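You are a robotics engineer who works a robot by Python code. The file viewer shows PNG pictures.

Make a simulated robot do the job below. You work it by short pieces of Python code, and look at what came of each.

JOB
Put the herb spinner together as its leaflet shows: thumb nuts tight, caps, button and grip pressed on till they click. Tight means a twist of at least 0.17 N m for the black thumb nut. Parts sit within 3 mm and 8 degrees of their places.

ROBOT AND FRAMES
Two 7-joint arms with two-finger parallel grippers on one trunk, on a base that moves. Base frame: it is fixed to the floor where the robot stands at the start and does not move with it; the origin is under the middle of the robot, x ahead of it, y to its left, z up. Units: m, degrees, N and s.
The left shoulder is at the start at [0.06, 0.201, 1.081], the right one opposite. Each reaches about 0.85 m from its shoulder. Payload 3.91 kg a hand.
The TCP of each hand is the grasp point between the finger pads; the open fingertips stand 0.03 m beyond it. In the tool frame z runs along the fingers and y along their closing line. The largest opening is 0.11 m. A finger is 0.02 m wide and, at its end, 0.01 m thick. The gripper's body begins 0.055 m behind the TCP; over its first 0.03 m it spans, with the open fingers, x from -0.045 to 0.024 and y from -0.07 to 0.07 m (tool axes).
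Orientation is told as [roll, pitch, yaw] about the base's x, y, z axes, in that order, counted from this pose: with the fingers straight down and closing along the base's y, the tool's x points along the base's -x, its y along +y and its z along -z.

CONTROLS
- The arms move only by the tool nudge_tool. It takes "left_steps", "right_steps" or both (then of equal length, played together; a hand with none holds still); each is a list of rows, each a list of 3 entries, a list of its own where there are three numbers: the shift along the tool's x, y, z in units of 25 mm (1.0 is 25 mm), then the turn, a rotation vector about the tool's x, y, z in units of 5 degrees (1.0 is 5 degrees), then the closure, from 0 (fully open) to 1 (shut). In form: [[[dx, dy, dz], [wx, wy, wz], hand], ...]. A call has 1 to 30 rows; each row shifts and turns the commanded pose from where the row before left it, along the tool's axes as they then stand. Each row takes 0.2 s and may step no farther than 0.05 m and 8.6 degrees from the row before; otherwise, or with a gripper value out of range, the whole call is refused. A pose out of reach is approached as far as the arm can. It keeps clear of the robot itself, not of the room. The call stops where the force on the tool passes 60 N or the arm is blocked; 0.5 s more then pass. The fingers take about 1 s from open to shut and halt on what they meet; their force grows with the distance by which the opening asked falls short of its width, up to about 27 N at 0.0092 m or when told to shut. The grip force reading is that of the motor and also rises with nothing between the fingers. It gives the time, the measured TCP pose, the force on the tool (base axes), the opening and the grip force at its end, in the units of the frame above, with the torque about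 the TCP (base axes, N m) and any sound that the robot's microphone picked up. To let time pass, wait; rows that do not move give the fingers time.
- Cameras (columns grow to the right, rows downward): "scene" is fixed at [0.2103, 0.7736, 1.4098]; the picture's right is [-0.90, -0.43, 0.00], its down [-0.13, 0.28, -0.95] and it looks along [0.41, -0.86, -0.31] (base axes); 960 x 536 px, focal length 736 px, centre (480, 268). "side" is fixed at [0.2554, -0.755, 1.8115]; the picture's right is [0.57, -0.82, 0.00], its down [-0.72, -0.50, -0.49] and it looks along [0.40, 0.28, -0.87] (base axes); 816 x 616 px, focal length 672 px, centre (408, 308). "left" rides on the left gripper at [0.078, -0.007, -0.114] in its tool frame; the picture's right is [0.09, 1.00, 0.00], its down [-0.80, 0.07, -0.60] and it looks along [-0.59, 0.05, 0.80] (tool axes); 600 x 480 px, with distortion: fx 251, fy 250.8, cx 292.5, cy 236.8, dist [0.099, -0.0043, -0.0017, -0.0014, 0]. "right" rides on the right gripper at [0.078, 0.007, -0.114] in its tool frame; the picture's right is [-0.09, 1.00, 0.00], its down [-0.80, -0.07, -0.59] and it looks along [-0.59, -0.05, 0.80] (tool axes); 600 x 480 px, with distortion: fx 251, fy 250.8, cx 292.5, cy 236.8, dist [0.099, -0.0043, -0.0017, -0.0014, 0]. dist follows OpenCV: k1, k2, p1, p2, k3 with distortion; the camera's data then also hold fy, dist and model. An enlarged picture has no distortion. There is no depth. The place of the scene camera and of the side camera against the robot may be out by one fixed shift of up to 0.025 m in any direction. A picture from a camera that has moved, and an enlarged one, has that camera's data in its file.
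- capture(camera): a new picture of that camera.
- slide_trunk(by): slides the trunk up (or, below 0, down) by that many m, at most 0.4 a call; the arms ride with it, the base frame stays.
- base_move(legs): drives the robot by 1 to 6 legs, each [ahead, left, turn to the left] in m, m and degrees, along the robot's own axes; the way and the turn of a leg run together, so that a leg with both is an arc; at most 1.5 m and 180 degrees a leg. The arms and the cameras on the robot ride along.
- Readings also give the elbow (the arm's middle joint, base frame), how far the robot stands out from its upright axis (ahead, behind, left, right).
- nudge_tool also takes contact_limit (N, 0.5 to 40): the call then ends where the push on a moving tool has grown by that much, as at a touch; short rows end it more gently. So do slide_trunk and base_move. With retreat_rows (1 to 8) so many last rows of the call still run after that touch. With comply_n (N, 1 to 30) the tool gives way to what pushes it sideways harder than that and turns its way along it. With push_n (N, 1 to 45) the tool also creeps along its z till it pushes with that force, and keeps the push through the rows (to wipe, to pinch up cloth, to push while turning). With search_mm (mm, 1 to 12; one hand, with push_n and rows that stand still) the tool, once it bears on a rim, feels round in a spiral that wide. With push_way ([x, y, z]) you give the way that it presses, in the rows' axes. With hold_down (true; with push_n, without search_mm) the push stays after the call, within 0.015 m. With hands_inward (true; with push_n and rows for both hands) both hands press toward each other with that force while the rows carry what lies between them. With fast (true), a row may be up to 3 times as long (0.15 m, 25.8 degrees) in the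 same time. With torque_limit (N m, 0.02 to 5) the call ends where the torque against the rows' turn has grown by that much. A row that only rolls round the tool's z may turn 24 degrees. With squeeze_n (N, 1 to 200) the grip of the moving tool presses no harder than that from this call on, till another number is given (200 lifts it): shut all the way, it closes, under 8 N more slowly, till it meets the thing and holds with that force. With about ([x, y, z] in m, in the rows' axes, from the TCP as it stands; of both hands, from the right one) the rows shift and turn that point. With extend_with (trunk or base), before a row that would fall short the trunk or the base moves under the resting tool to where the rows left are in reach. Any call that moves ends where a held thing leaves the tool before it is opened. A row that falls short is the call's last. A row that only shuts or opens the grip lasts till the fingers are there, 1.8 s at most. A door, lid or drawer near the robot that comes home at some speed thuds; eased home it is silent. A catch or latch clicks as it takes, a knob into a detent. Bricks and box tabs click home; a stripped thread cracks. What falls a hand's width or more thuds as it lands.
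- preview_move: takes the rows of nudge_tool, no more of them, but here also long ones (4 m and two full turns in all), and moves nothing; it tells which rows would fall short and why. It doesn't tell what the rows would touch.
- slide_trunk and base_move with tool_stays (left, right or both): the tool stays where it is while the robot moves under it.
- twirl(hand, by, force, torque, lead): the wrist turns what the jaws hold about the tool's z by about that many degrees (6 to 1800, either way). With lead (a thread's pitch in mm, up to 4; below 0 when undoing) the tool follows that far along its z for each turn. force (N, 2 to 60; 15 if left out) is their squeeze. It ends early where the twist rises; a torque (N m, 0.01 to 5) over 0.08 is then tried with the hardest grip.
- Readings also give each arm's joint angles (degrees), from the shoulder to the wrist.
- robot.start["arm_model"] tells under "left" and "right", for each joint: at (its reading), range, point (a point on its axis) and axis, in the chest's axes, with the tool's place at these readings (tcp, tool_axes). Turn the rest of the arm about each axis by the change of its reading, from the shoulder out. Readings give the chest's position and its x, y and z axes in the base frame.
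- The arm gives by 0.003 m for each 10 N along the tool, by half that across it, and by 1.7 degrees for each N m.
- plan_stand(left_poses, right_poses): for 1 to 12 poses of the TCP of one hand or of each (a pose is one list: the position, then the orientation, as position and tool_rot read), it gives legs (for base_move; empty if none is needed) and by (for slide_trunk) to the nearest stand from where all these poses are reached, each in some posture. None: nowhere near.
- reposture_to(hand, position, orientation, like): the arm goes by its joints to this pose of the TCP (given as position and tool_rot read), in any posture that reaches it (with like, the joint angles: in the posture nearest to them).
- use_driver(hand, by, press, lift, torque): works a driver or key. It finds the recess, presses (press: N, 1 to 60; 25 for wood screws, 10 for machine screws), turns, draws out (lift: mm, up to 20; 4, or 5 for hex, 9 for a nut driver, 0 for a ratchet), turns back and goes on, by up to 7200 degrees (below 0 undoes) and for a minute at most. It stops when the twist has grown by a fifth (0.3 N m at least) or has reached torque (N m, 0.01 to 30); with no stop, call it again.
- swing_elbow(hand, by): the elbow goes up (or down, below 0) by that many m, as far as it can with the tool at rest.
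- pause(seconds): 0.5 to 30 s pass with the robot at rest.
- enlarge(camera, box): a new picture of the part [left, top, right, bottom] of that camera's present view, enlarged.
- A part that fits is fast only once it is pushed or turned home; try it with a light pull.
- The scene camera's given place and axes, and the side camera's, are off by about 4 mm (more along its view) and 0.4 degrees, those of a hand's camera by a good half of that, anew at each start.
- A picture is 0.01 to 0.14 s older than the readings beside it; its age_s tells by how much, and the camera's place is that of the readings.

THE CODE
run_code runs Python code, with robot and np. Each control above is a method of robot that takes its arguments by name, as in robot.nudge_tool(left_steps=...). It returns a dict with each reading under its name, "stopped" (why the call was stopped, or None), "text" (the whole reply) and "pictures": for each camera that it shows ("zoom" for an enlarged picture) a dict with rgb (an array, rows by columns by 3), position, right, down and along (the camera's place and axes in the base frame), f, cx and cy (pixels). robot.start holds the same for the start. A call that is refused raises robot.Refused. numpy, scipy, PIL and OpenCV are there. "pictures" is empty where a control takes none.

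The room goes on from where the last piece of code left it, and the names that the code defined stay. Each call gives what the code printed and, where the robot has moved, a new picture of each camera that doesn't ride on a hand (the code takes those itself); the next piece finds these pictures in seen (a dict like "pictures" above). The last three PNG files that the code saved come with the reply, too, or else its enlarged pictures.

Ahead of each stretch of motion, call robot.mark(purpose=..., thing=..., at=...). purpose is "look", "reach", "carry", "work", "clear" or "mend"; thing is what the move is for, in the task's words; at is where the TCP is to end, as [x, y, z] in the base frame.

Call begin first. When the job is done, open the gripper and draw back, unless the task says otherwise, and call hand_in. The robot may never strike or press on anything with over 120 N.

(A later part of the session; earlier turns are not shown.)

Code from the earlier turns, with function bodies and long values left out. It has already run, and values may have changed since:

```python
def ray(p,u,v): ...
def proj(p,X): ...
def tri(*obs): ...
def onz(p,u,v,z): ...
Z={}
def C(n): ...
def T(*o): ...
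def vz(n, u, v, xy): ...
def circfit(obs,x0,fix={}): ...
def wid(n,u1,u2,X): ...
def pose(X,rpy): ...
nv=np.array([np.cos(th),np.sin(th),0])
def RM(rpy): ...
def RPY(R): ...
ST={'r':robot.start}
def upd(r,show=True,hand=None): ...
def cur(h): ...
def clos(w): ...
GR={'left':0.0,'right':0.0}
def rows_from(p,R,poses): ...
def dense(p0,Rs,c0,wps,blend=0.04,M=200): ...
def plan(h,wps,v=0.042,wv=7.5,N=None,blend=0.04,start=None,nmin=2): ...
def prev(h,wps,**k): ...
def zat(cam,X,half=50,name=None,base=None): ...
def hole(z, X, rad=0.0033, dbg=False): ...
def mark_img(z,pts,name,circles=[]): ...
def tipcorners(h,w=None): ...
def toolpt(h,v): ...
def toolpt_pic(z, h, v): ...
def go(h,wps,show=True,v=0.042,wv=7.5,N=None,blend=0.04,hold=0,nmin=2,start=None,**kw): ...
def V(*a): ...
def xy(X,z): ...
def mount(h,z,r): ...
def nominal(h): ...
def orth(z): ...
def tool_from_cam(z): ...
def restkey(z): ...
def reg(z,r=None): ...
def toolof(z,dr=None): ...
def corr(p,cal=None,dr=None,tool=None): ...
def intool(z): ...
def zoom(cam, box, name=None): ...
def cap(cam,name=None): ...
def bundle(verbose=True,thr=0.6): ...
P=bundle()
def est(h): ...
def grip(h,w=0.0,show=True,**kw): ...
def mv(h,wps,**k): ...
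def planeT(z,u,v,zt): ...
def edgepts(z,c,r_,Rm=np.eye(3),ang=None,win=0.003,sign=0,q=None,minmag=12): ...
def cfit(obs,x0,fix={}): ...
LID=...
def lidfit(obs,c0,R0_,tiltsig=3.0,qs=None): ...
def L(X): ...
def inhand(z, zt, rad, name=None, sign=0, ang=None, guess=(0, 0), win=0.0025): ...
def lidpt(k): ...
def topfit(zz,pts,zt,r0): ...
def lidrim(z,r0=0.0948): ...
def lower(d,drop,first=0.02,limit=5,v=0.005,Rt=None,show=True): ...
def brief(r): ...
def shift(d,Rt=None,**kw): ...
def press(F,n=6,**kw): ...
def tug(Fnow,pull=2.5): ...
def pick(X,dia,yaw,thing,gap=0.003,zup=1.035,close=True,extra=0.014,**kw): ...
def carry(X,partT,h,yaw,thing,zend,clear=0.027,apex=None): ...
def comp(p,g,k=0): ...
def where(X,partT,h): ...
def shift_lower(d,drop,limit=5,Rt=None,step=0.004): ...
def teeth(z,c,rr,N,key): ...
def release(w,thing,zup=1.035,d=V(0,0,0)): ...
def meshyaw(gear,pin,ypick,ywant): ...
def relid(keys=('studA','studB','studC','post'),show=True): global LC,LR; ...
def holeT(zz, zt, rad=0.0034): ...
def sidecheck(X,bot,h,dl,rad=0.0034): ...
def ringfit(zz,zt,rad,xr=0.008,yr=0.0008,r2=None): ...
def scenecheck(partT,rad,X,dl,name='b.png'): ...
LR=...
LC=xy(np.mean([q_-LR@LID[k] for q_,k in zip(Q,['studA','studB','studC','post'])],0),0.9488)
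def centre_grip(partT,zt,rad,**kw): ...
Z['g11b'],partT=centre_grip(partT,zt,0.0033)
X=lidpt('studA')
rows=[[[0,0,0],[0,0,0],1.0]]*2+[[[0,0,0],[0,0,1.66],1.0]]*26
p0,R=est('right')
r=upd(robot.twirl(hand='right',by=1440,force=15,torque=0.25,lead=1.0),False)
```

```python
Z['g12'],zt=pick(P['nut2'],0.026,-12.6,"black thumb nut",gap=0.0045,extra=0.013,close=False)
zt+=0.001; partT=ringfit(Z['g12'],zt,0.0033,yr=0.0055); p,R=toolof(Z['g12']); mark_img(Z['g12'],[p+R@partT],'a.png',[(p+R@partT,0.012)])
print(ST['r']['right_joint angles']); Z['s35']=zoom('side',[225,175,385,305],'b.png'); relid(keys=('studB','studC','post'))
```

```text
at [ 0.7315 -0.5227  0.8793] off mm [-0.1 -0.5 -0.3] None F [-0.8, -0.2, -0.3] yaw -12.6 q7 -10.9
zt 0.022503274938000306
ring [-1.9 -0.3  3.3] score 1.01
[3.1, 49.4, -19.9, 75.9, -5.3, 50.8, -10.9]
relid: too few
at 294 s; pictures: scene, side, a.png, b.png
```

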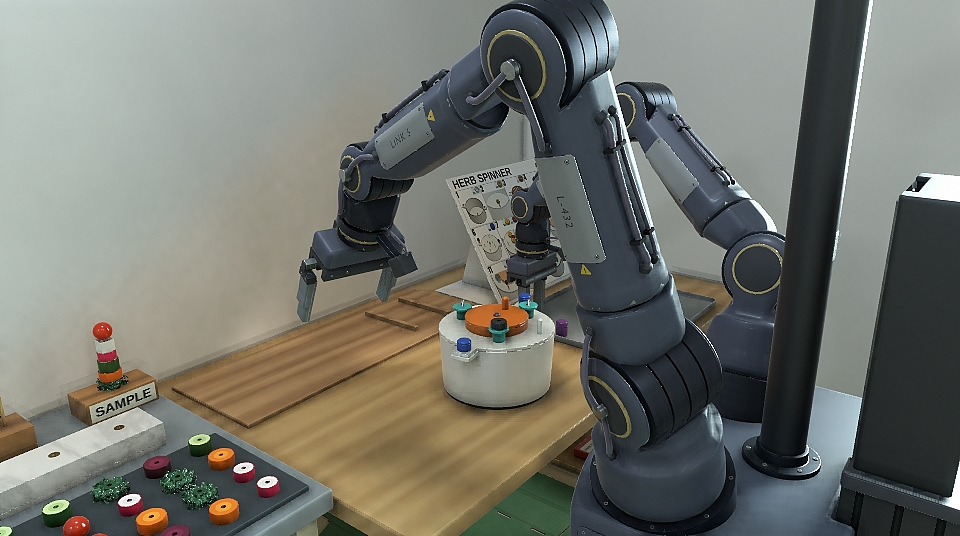

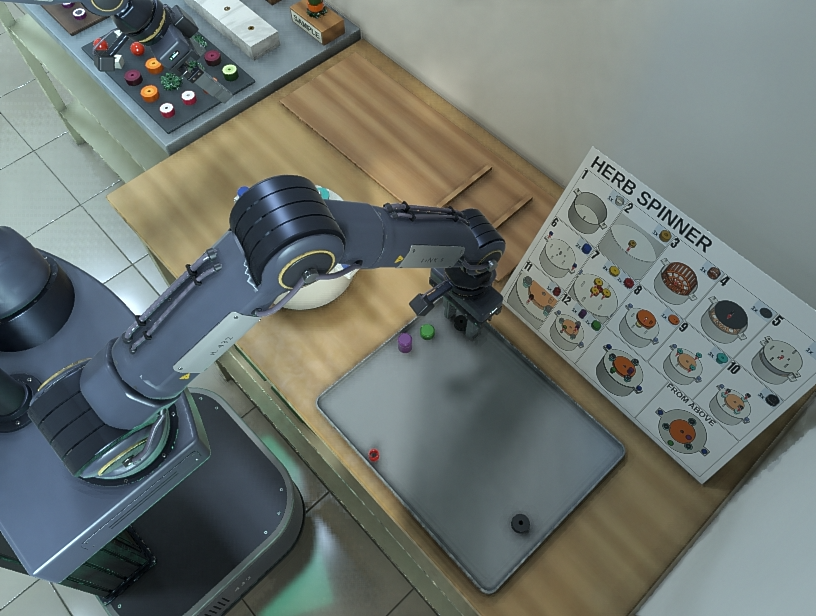

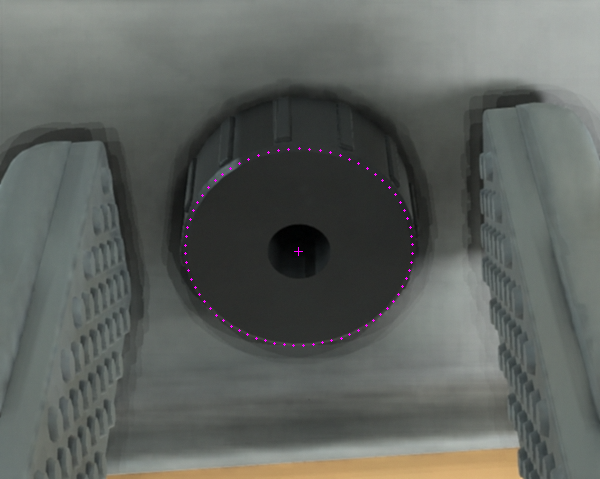

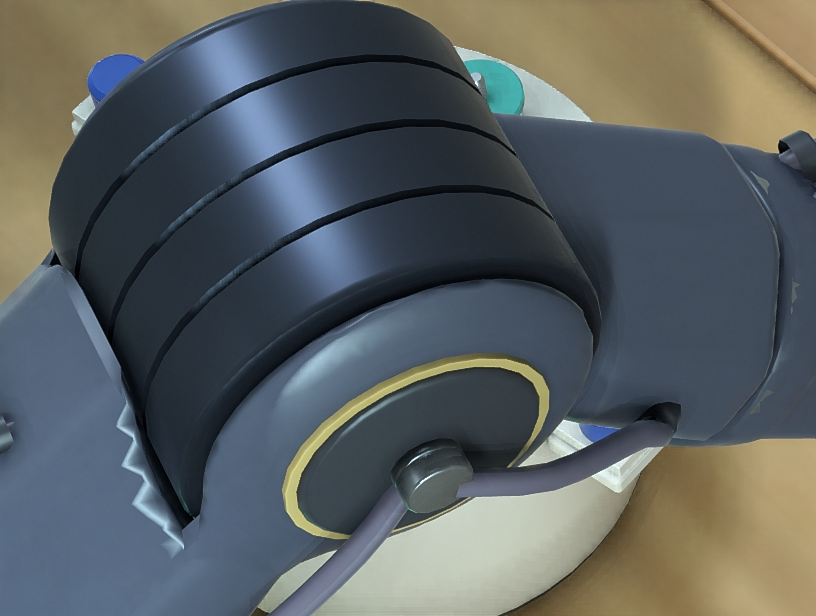

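```python
Z['g12b'],partT=centre_grip(partT*1.15,zt,0.0033)
OFF=V(0.001,-0.001,-0.001)
X=lidpt('studB'); Z['h12'],dl,bot=carry(X,partT,0.012,95,"black thumb nut",0.978,clear=0.005,apex=1.045)
Z['c36']=scenecheck(partT,0.012,X,dl); e2=sidecheck(X,bot,0.012,dl)
```

```text
width 0.0239 F [-0.6, 0.2, -0.5]
ring [-0.5  0.   3.3] score 0.99
None w 0.0239 rot [0.0, 0.1, 95.0] q7 -72.4 lid fit [ 1.   0.3 -0.3] (0.11, 122, 141)
pin-part mm [ 1.   0.5 -4. ]
side cam: pin-part mm [1.9 2.7]
at 299 s; pictures: scene, side, a.png, b.png
```

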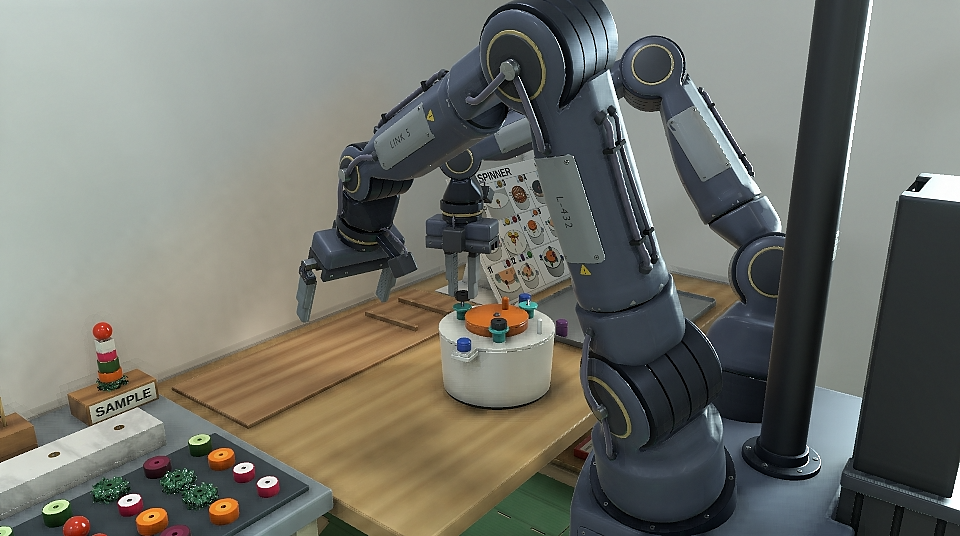

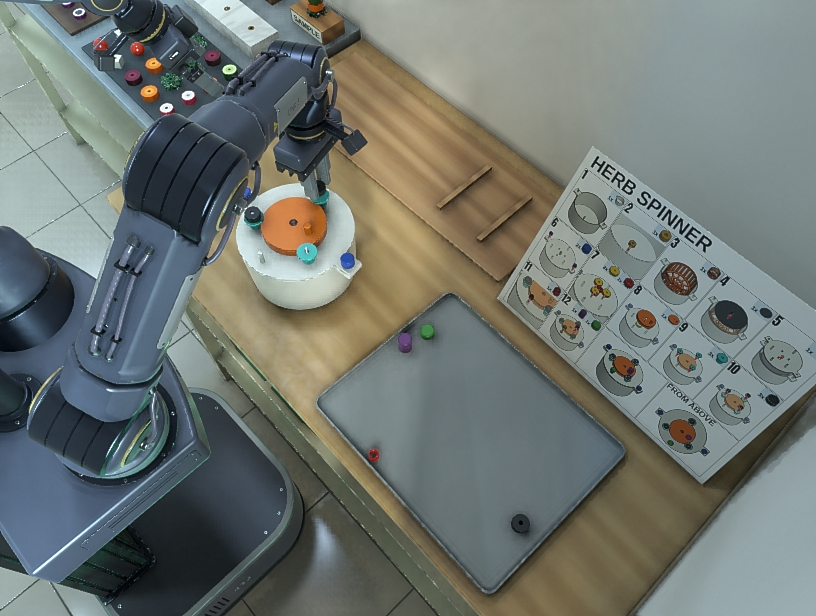

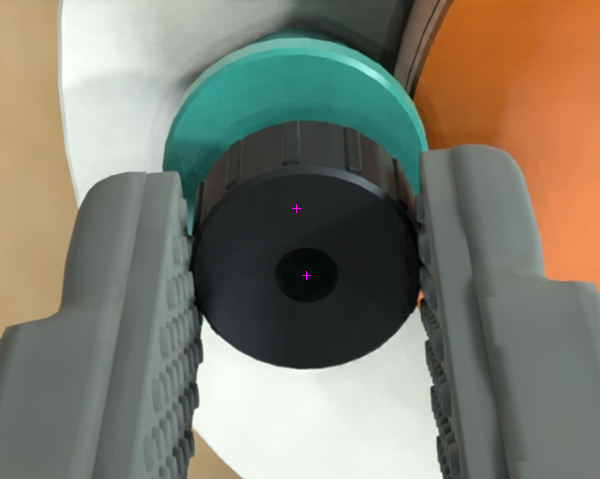

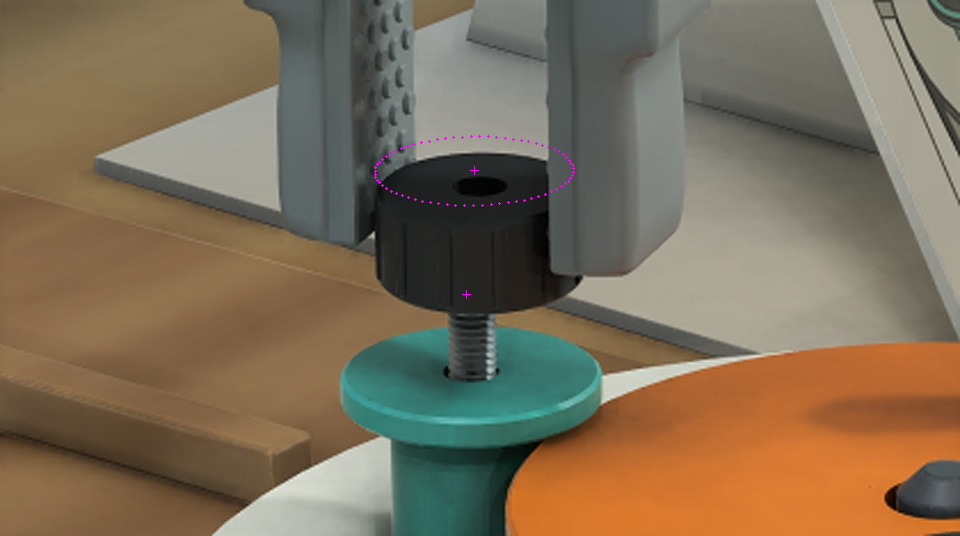

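```python
zt+=0.0016; partT=ringfit(Z['g12b'],zt,0.0033,xr=0.004)
r=shift_lower(V(0.001,0.0002,0),0.0085,limit=5,step=0.003)
e=where(X,partT,0.012); Z['c37']=zat('scene',X,35,'a.png')
```

```text
ring [-1.4 -0.1  3.3] score 0.99
went [ 1.   0.6 -9.1] F [0.8, -1.5, -1.4] M [-0.01, -0.03, 0.04] stop:  None
lid fit [ 1.1  1.  -1. ] (0.13, 117, 129) pin tip - part bottom mm [ 0.2 -0.4  6.1]
at 300 s; pictures: scene, side, a.png
```

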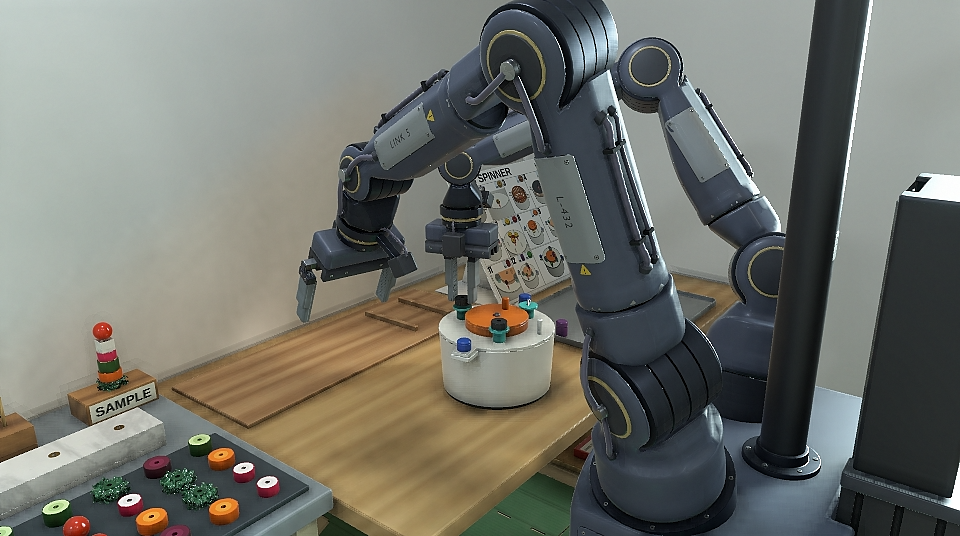

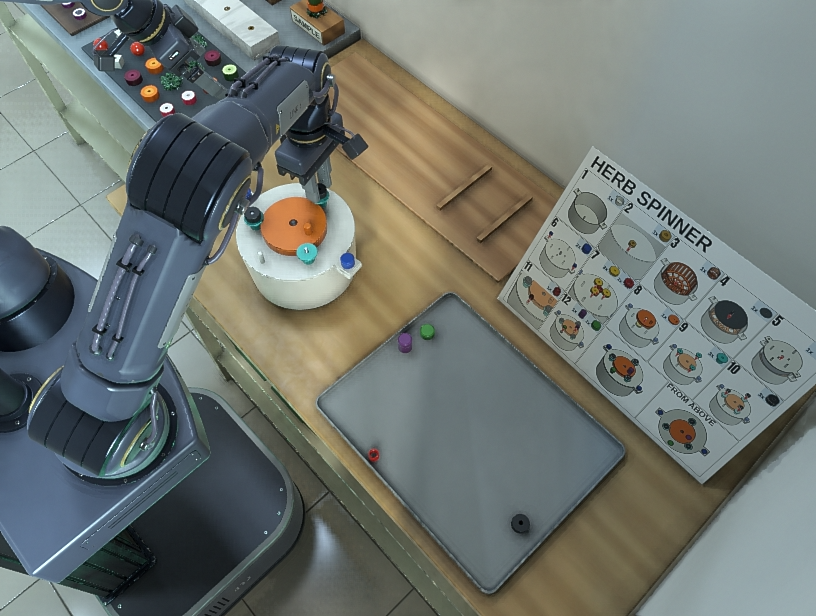

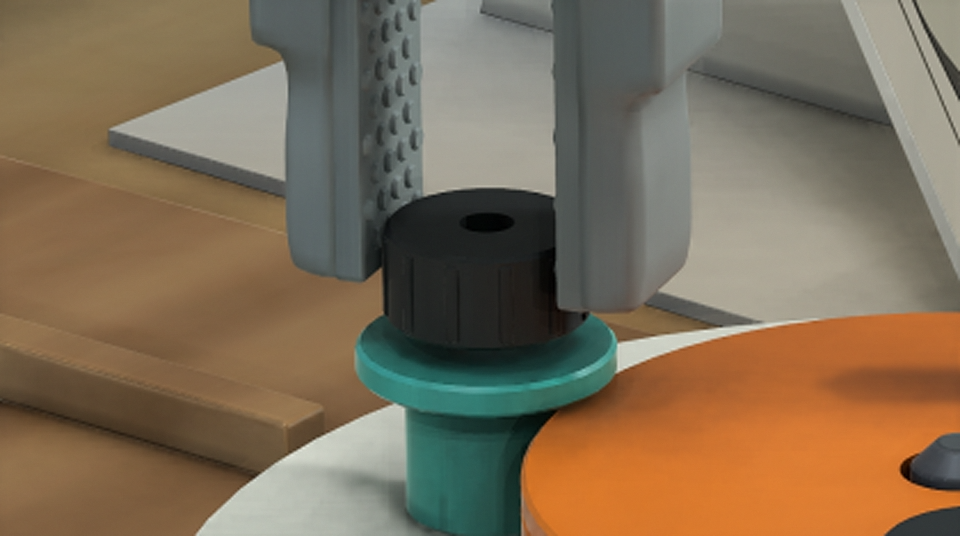

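```python
def screw(partT,X,n=16,down=0.0):
    p0,R=est('right'); robot.mark(purpose="work",thing="black thumb nut",at=L(p0-V(0,0,0.004)))
    rows=[[[0,0,0],[0,0,0],1.0]]+[[[0,0,0],[0,0,1.66],1.0]]*n
    r=upd(robot.nudge_tool(right_steps=rows,push_n=4,about=[float(partT[0]),float(partT[1]),0.0],torque_limit=0.15),False); brief(r)
    print((est('right')[0]-p0)*1000); e=where(X,partT,0.012)
    if e[2]<0.0055 or r['stopped']: return r
    if abs(partT[0])>0.0006 or abs(down)>0:
        c=clos(0.032); r=upd(robot.nudge_tool(right_steps=[[[0,0,0],[0,0,0],c],[[float(partT[0]/0.025),0,float(down/0.025)],[0,0,0],c]]),False); GR['right']=c
    p0,R=est('right')
    r=upd(robot.twirl(hand='right',by=1440,force=15,torque=0.25,lead=1.0),False); brief(r); print((est('right')[0]-p0)*1000,r['right_joint angles'])
    GR['right']=clos(r['right_grip_width']); return r
r=screw(partT,X)
Z['c38']=zat('scene',X,35,'a.png')
```

```text
time: 304.2 | right_position: [0.7406, -0.2357, 1.0099] | right_tool_rot: [-0.2, -0.4, -37.6] | right_ft_force: [0.6, -1.3, 3.0] | right_moment: [-0.07, 0.0, 0.0] | right_grip_width: 0.0239 | right_grip_force: 27.2
[-0.8311  1.4072 -0.9863]
lid fit [-0.5  1.1  0.1] (0.09, 79, 90) pin tip - part bottom mm [-1.7  1.   8.1]
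time: 371.9 | right_position: [0.7404, -0.2372, 1.0076] | right_tool_rot: [0.3, 0.0, -119.7] | right_ft_force: [0.5, 0.3, 0.3] | right_mean force: [0.17, -0.07, -0.09] | right_moment: [-0.01, 0.02, 0.0] | right_grip_width: 0.0375 | right_grip_force: 0.1 | fingers rolled: 976.0 | strokes: 8 | stopped: the twist at the wrist rose to the torque asked for
[-0.3879 -0.8605  0.0054] [-47.3, 48.8, -42.5, 82.9, 12.5, 62.9, 117.1]
at 372 s; pictures: scene, side, a.png
```

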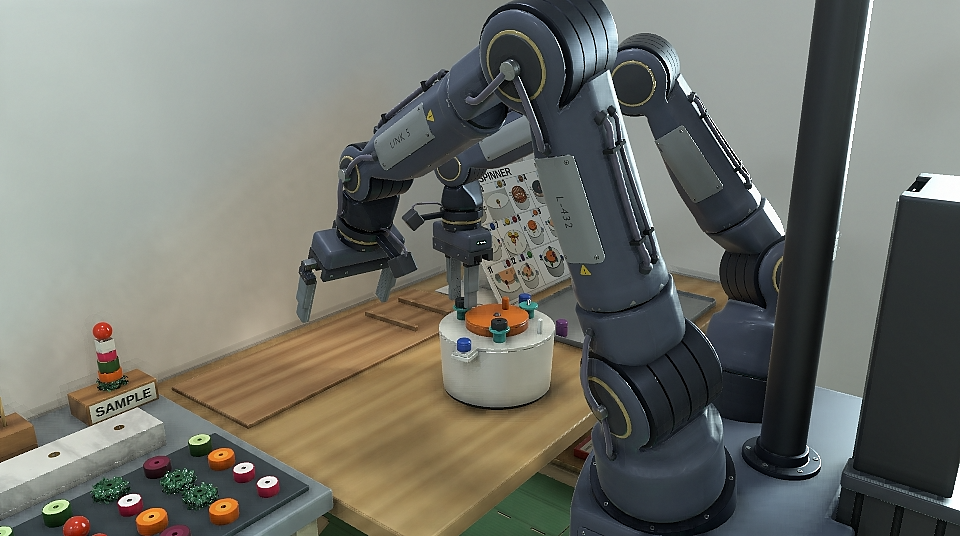

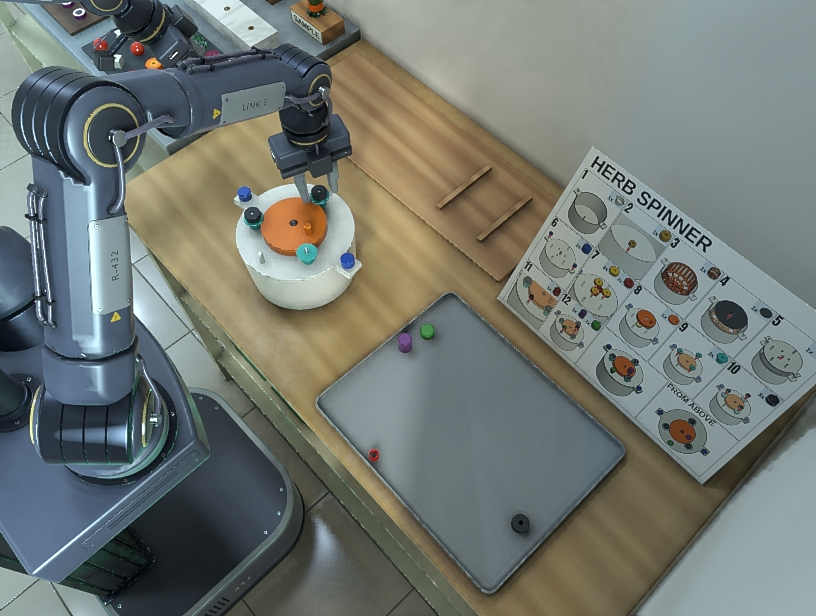

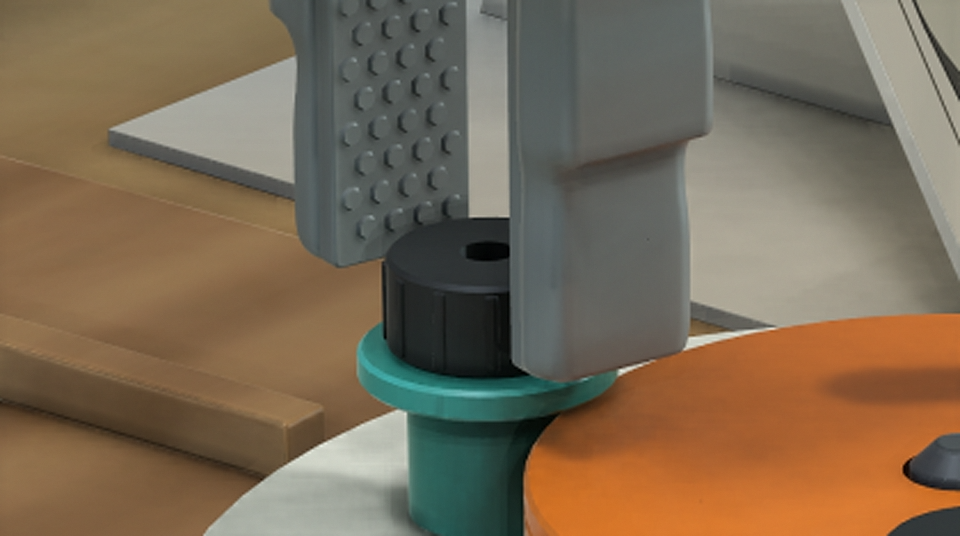

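```python
Z['g13'],zt=pick(P['nut3'],0.026,-82,"black thumb nut",gap=0.0025,extra=0.014,close=False)
zt+=0.002; partT=ringfit(Z['g13'],zt,0.0033,yr=0.0063); p,R=toolof(Z['g13']); mark_img(Z['g13'],[p+R@partT],'a.png',[(p+R@partT,0.012)])
print(ST['r']['right_joint angles']); Z['s39']=zoom('side',[225,175,385,305],'b.png'); relid(keys=('studC','post','capL','capR'))
```

```text
at [ 0.5034 -0.7611  0.8803] off mm [-4.9 -0.   2.7] None F [0.2, -0.5, 0.0] yaw -82.0 q7 9.7
zt 0.023669446662321958
ring [-4.9  4.6  3.3] score 1.11
[31.9, 42.7, -33.5, 73.0, 13.5, 52.9, 9.7]
lid [ 0.6769 -0.2354  0.9488] -2.02 n 4 res 0.2
at 377 s; pictures: scene, side, a.png, b.png
```

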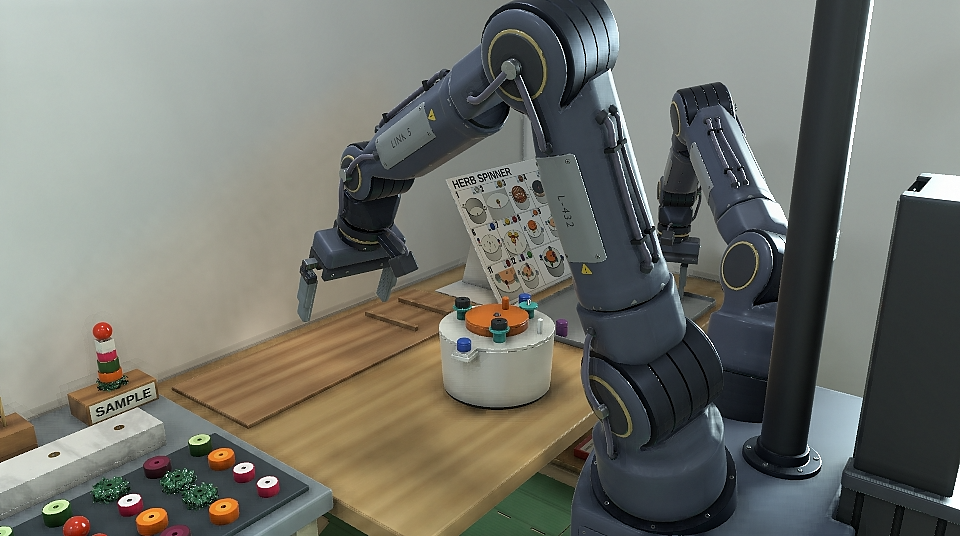

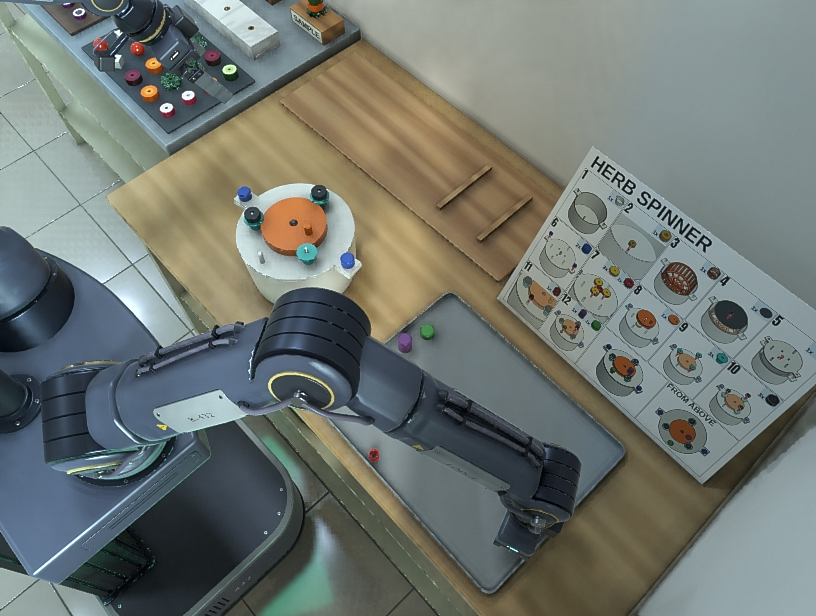

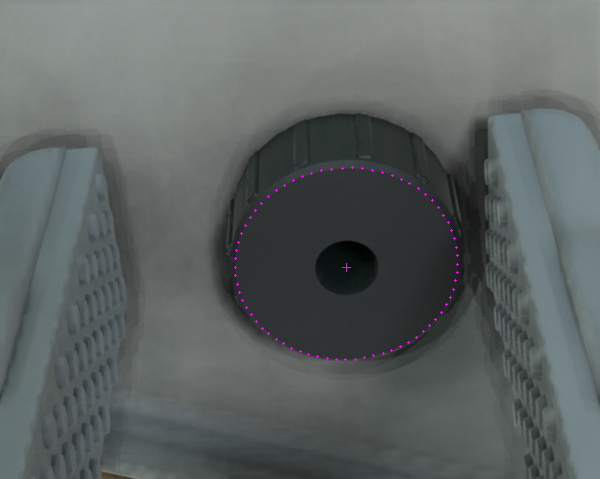

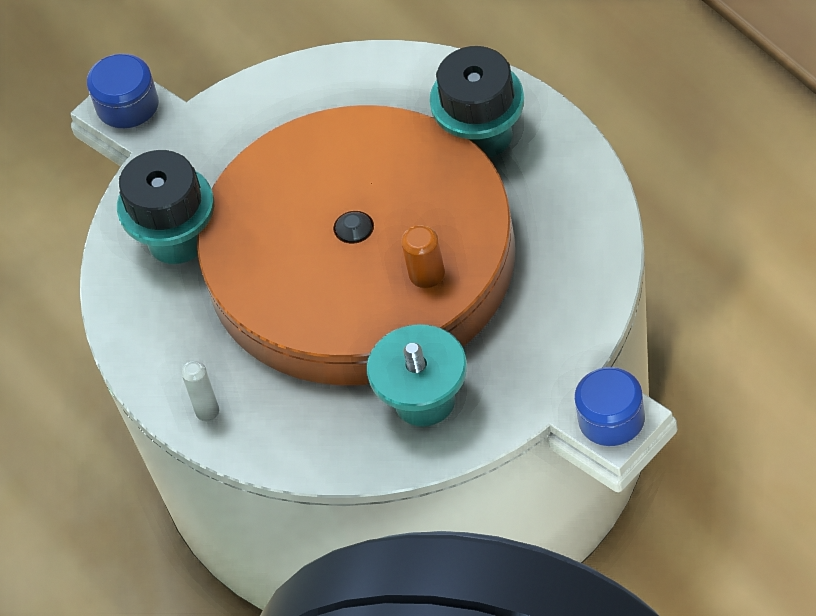

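```python
p,R=est('right'); d=R@V(partT[0],partT[1],0.0025); c=GR['right']
r=upd(robot.nudge_tool(right_steps=rows_from(p,R,[(p+d/2,R,c),(p+d,R,c)])+[[[0,0,0],[0,0,0],1.0]]),False); GR['right']=1.0; print(r['right_grip_width'],r['right_ft_force'])
z=cap('right'); p2,R2=toolof(z); zt=p2[2]-P['nut3'][2]+0.002; Z['g13b']=zat('right',p2+R2@V(0,0,zt),50,base=z); partT=ringfit(Z['g13b'],zt,0.0033,xr=0.005); print(zt)
Q=[onz(C('s39'),u,v,0.9488+LID[k][2]) for k,u,v in [('studA',157.5,182),('studB',474.5,77.5),('studC',412,347.5),('post',194,369)]]
LC=xy(np.mean([q_-LR@LID[k] for q_,k in zip(Q,['studA','studB','studC','post'])],0),0.9488)
X=lidpt('studC'); CP=onz(C('s39'),420.5,238,0.9856); print(LC,X,CP,np.linalg.norm((CP-X)[:2]),np.degrees(np.arctan2(*(CP-LC)[1::-1])))
OFF=V(0.001,-0.001,0.0)
Z['h13'],dl,bot=carry(X,partT,0.012,60,"black thumb nut",0.978,clear=0.006,apex=1.045)
Z['c40']=scenecheck(partT,0.012,X,dl); e2=sidecheck(X,bot,0.012,dl)
```

```text
0.0232 [0.5, 0.0, -0.7]
ring [ 1.  -0.1  3.3] score 1.05
0.020054876389883125
[ 0.6766 -0.2352  0.9488] [ 0.6429 -0.2892  0.9808] [ 0.6756 -0.2672  0.9856] 0.03942695307154826 -91.8026076949283
None w 0.0232 rot [0.4, -0.3, 59.7] q7 -41.6 lid fit [ 0.5  0.2 -0.9] (0.14, 87, 102)
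pin-part mm [-4.3 -1.2 -6.1]
side cam: pin-part mm [-3.8 -0.4]
at 384 s; pictures: scene, side, a.png, b.png
```

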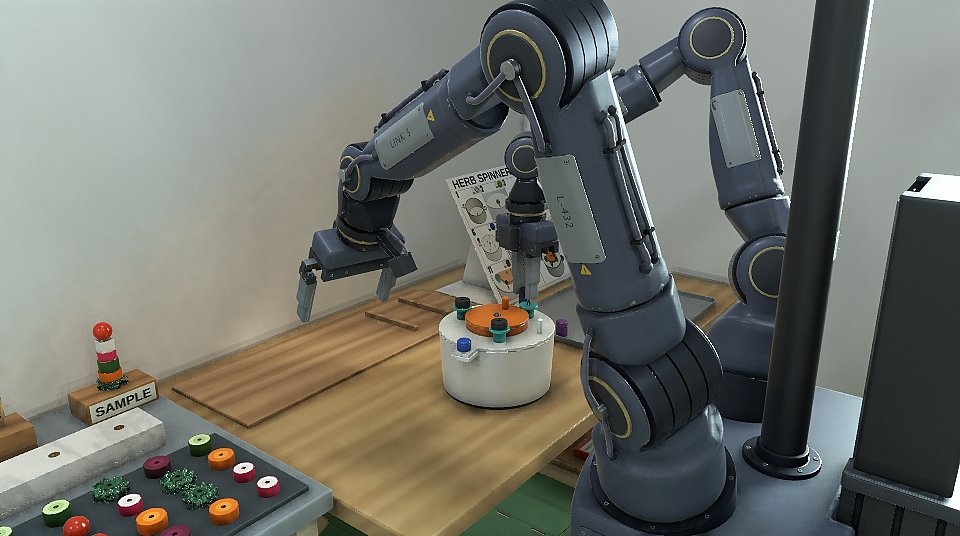

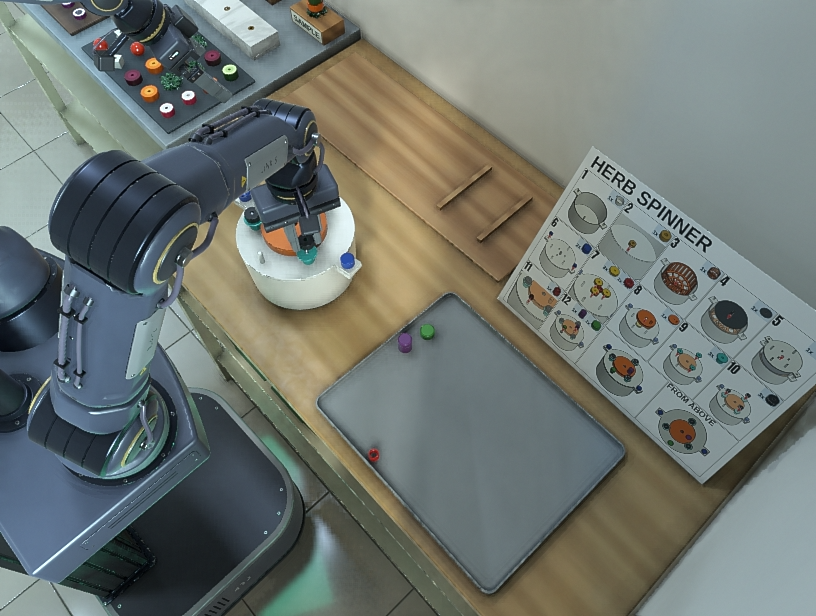

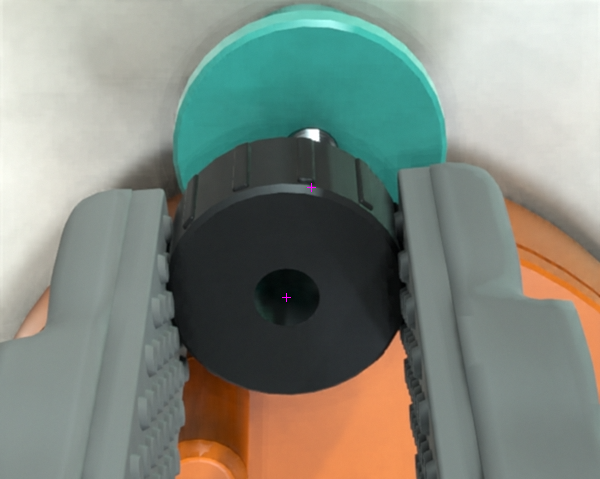

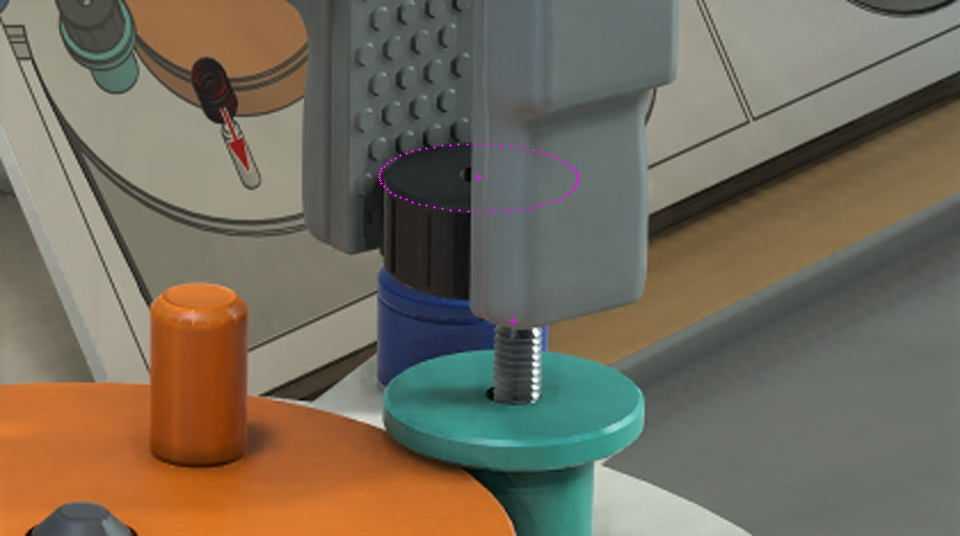

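```python
r=shift_lower(V(-0.0037,-0.0006,0),0.012,limit=5,step=0.003)
e=where(X,partT,0.012); Z['c41']=zat('scene',X,35,'a.png')
```

```text
went [-3.3 -3.5 -6.8] F [0.3, 0.5, 0.1] M [-0.02, 0.0, 0.0] stop: stopped in row 6 (ri None
lid fit [ 1.   0.2 -1.6] (0.19, 78, 96) pin tip - part bottom mm [-0.5  2.2 -0. ]
at 386 s; pictures: scene, side, a.png
```

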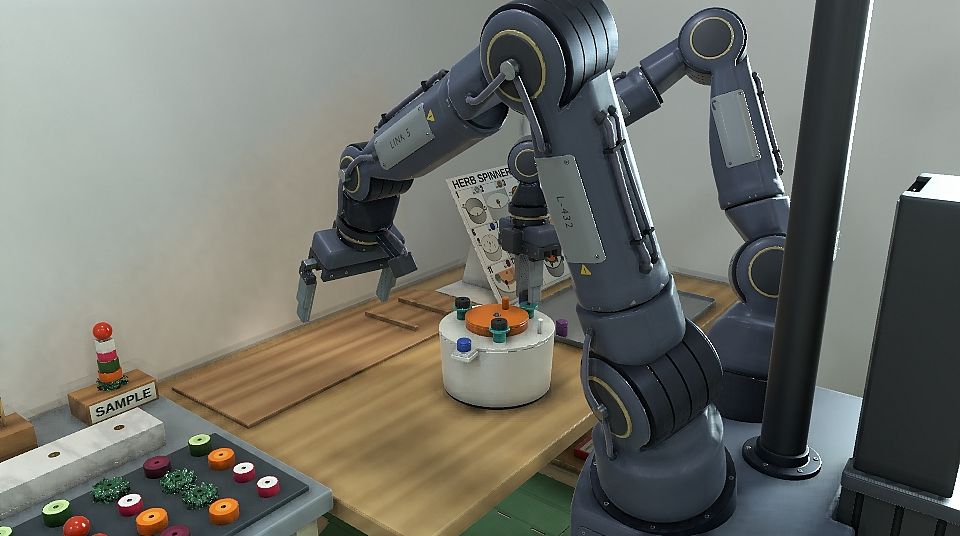

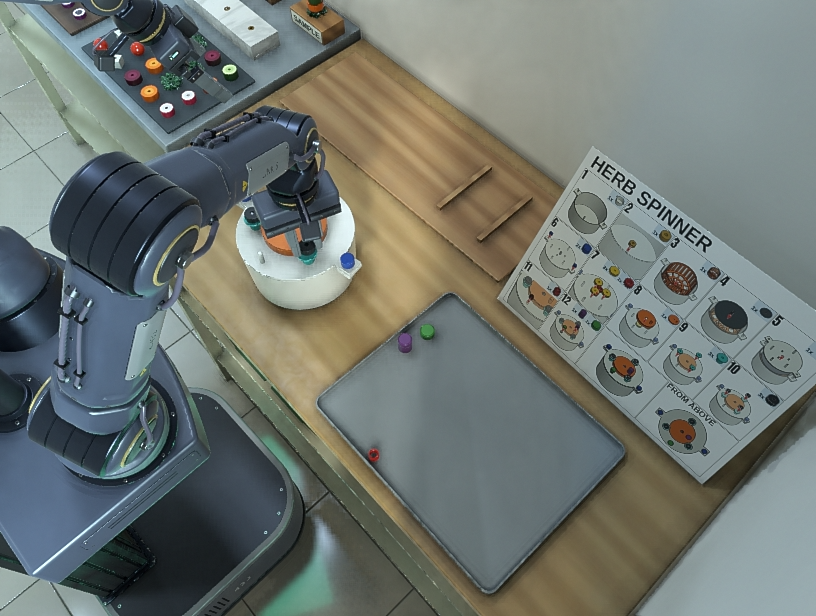

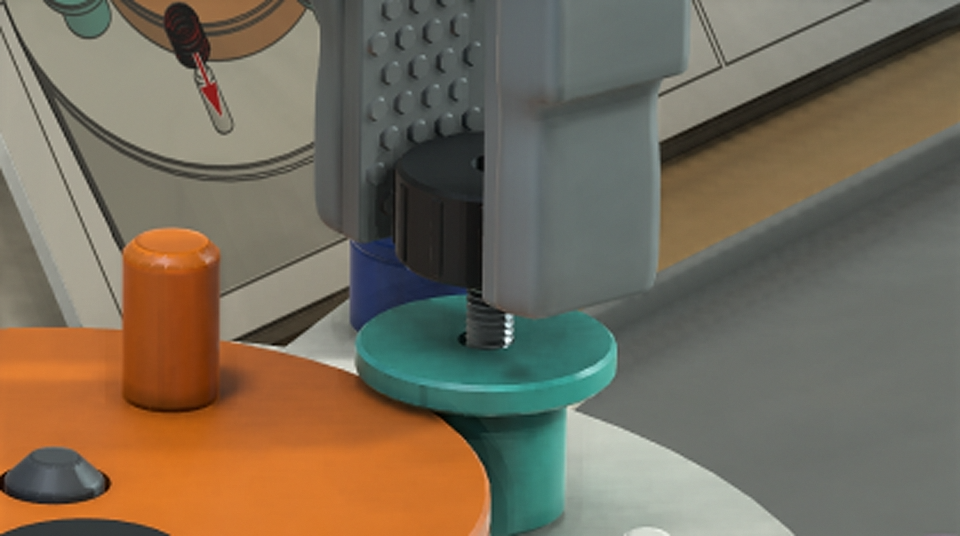

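```python
z=cap('right'); p,R=toolof(z); dl=lidrim(z)[0][:3]-LC; e2=sidecheck(X,p+R@(partT+V(0,0,0.012)),0.012,dl)
r=shift_lower(V(-0.0001,0.0021,0),0.006,limit=5,step=0.002)
e=where(X,partT,0.012); Z['c41']=zat('scene',X,35,'a.png')
```

```text
side cam: pin-part mm [0.1 3.2]
went [-0.8  2.7 -4.5] F [-0.6, 2.0, -0.3] M [-0.01, 0.01, -0.03] stop:  None
lid fit [ 0.9  0.4 -0.6] (0.18, 77, 94) pin tip - part bottom mm [ 0.2 -0.2  5.5]
at 387 s; pictures: scene, side, a.png
```

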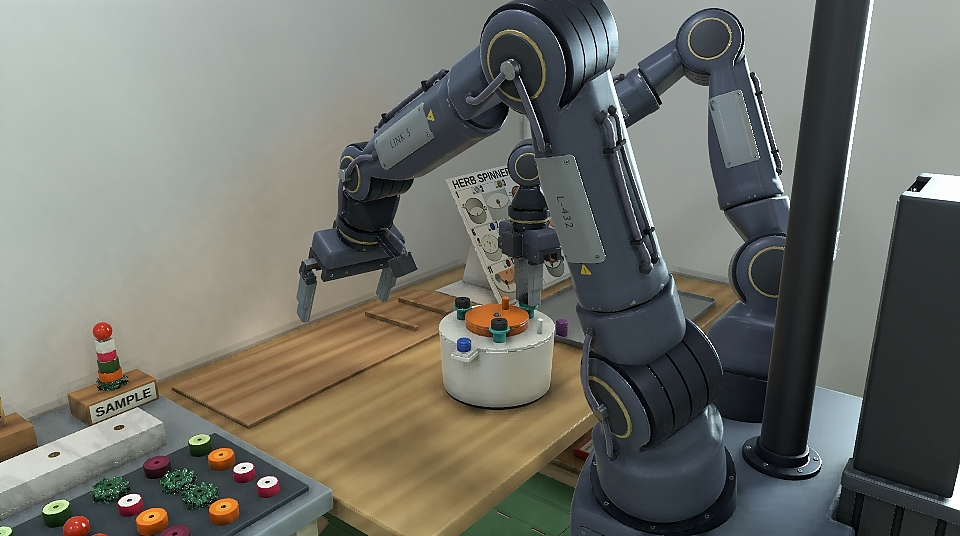

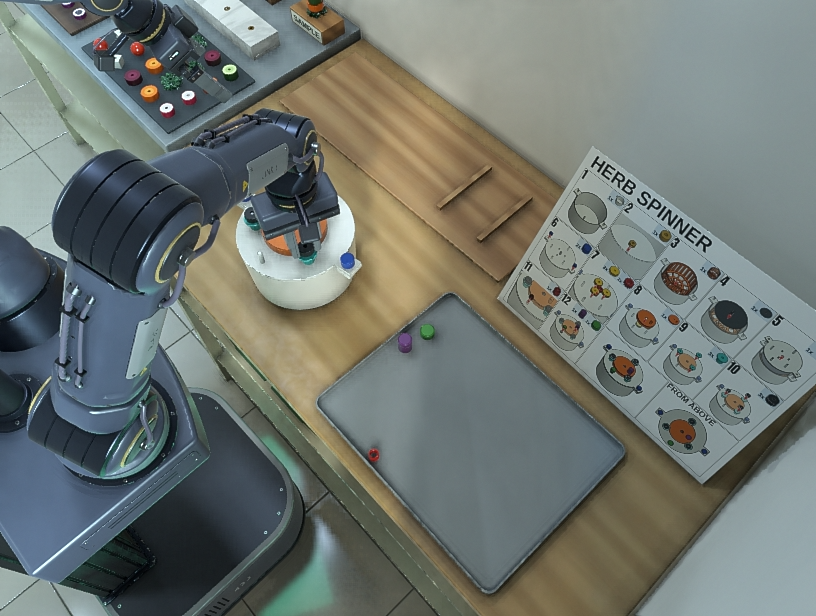

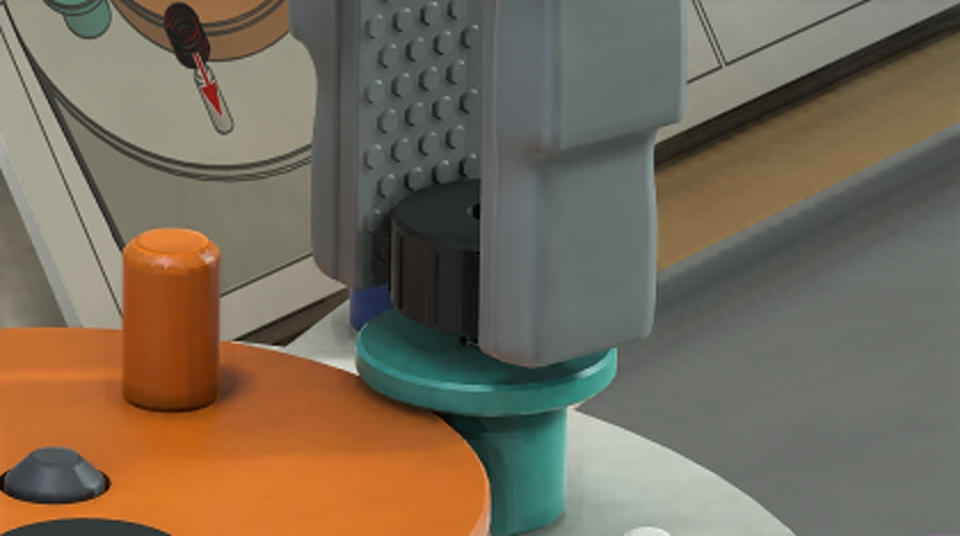

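```python
r=screw(partT,X,n=14,down=-0.003)
Z['c42']=zat('scene',X,35,'a.png')
```

```text
time: 390.0 | right_position: [0.6448, -0.2903, 1.0046] | right_tool_rot: [0.0, 0.2, -56.3] | right_ft_force: [-0.9, -1.9, 5.2] | right_moment: [0.08, -0.03, 0.02] | right_grip_width: 0.0231 | right_grip_force: 26.8
[ 0.5854 -2.5717 -2.6646]
lid fit [ 1.6 -0.3 -1.2] (0.08, 88, 93) pin tip - part bottom mm [0.5 0.1 7.6]
time: 460.6 | right_position: [0.6428, -0.2861, 1.0077] | right_tool_rot: [-0.7, -0.6, -163.6] | right_ft_force: [0.1, -0.9, -0.4] | right_mean force: [0.13, -0.48, -0.4] | right_moment: [0.02, -0.02, 0.04] | right_grip_width: 0.0368 | right_grip_force: 0.0 | fingers rolled: 1004.0 | strokes: 8 | stopped: the twist at the wrist rose to the torque asked for
[-1.4536  0.7643  0.8942] [-63.4, 44.6, -66.9, 105.3, 24.4, 58.5, 142.3]
at 461 s; pictures: scene, side, a.png
```

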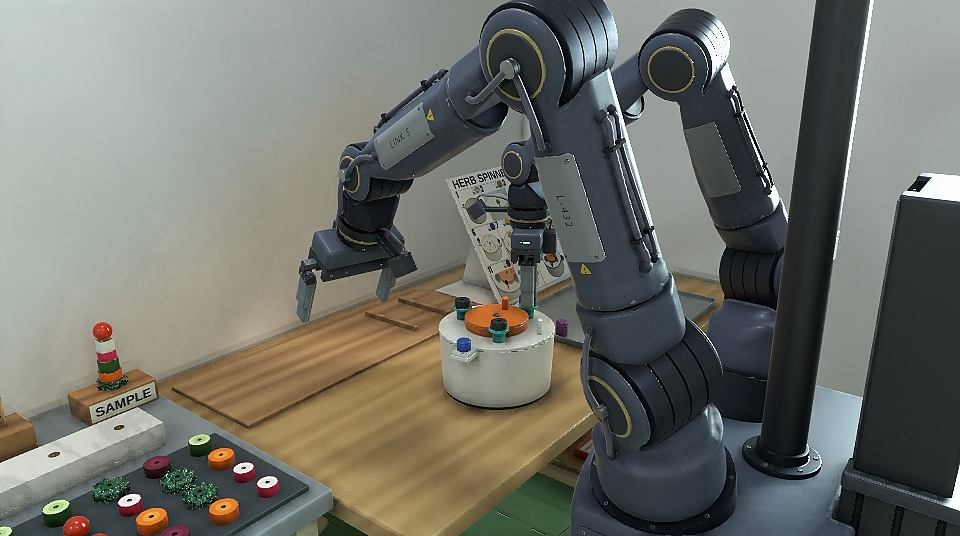

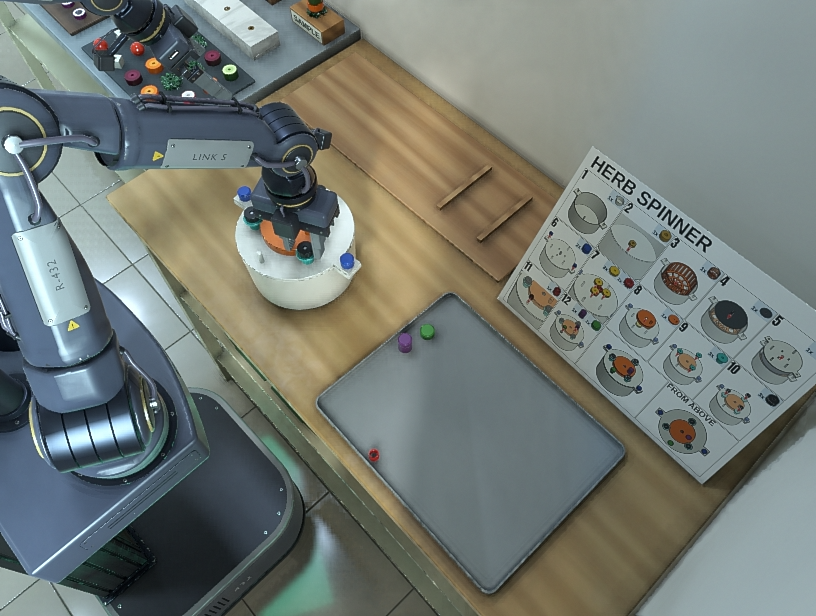

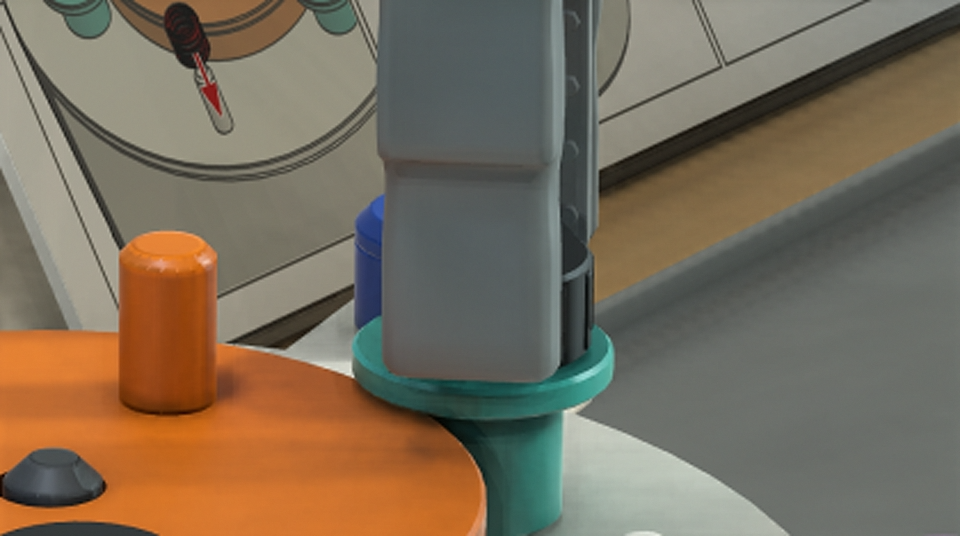

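```python
Z['g14'],zt=pick(P['spring']+0.001*nv,0.015,-12.6,"spring",gap=0.021,extra=0.015,close=False)
p,R=toolof(Z['g14']); Z['g14']=zat('right',P['spring'],50); mark_img(Z['g14'],[P['spring']],'a.png',[(P['spring'],0.007)])
print(ST['r']['right_joint angles']); Z['s43']=zoom('side',[225,175,385,305],'b.png'); relid(keys=('post','capL','capR'))
```

```text
at [ 0.4738 -0.5336  0.8965] off mm [2.  0.4 0.4] None F [-0.7, -0.3, -0.4] yaw -12.2 q7 -36.6
zt 0.037251126131672696
[0.9, 22.0, -42.2, 121.8, -1.9, 28.7, -36.6]
lid [ 0.6768 -0.235   0.9488] -2.35 n 3 res 0.26
at 467 s; pictures: scene, side, a.png, b.png
```

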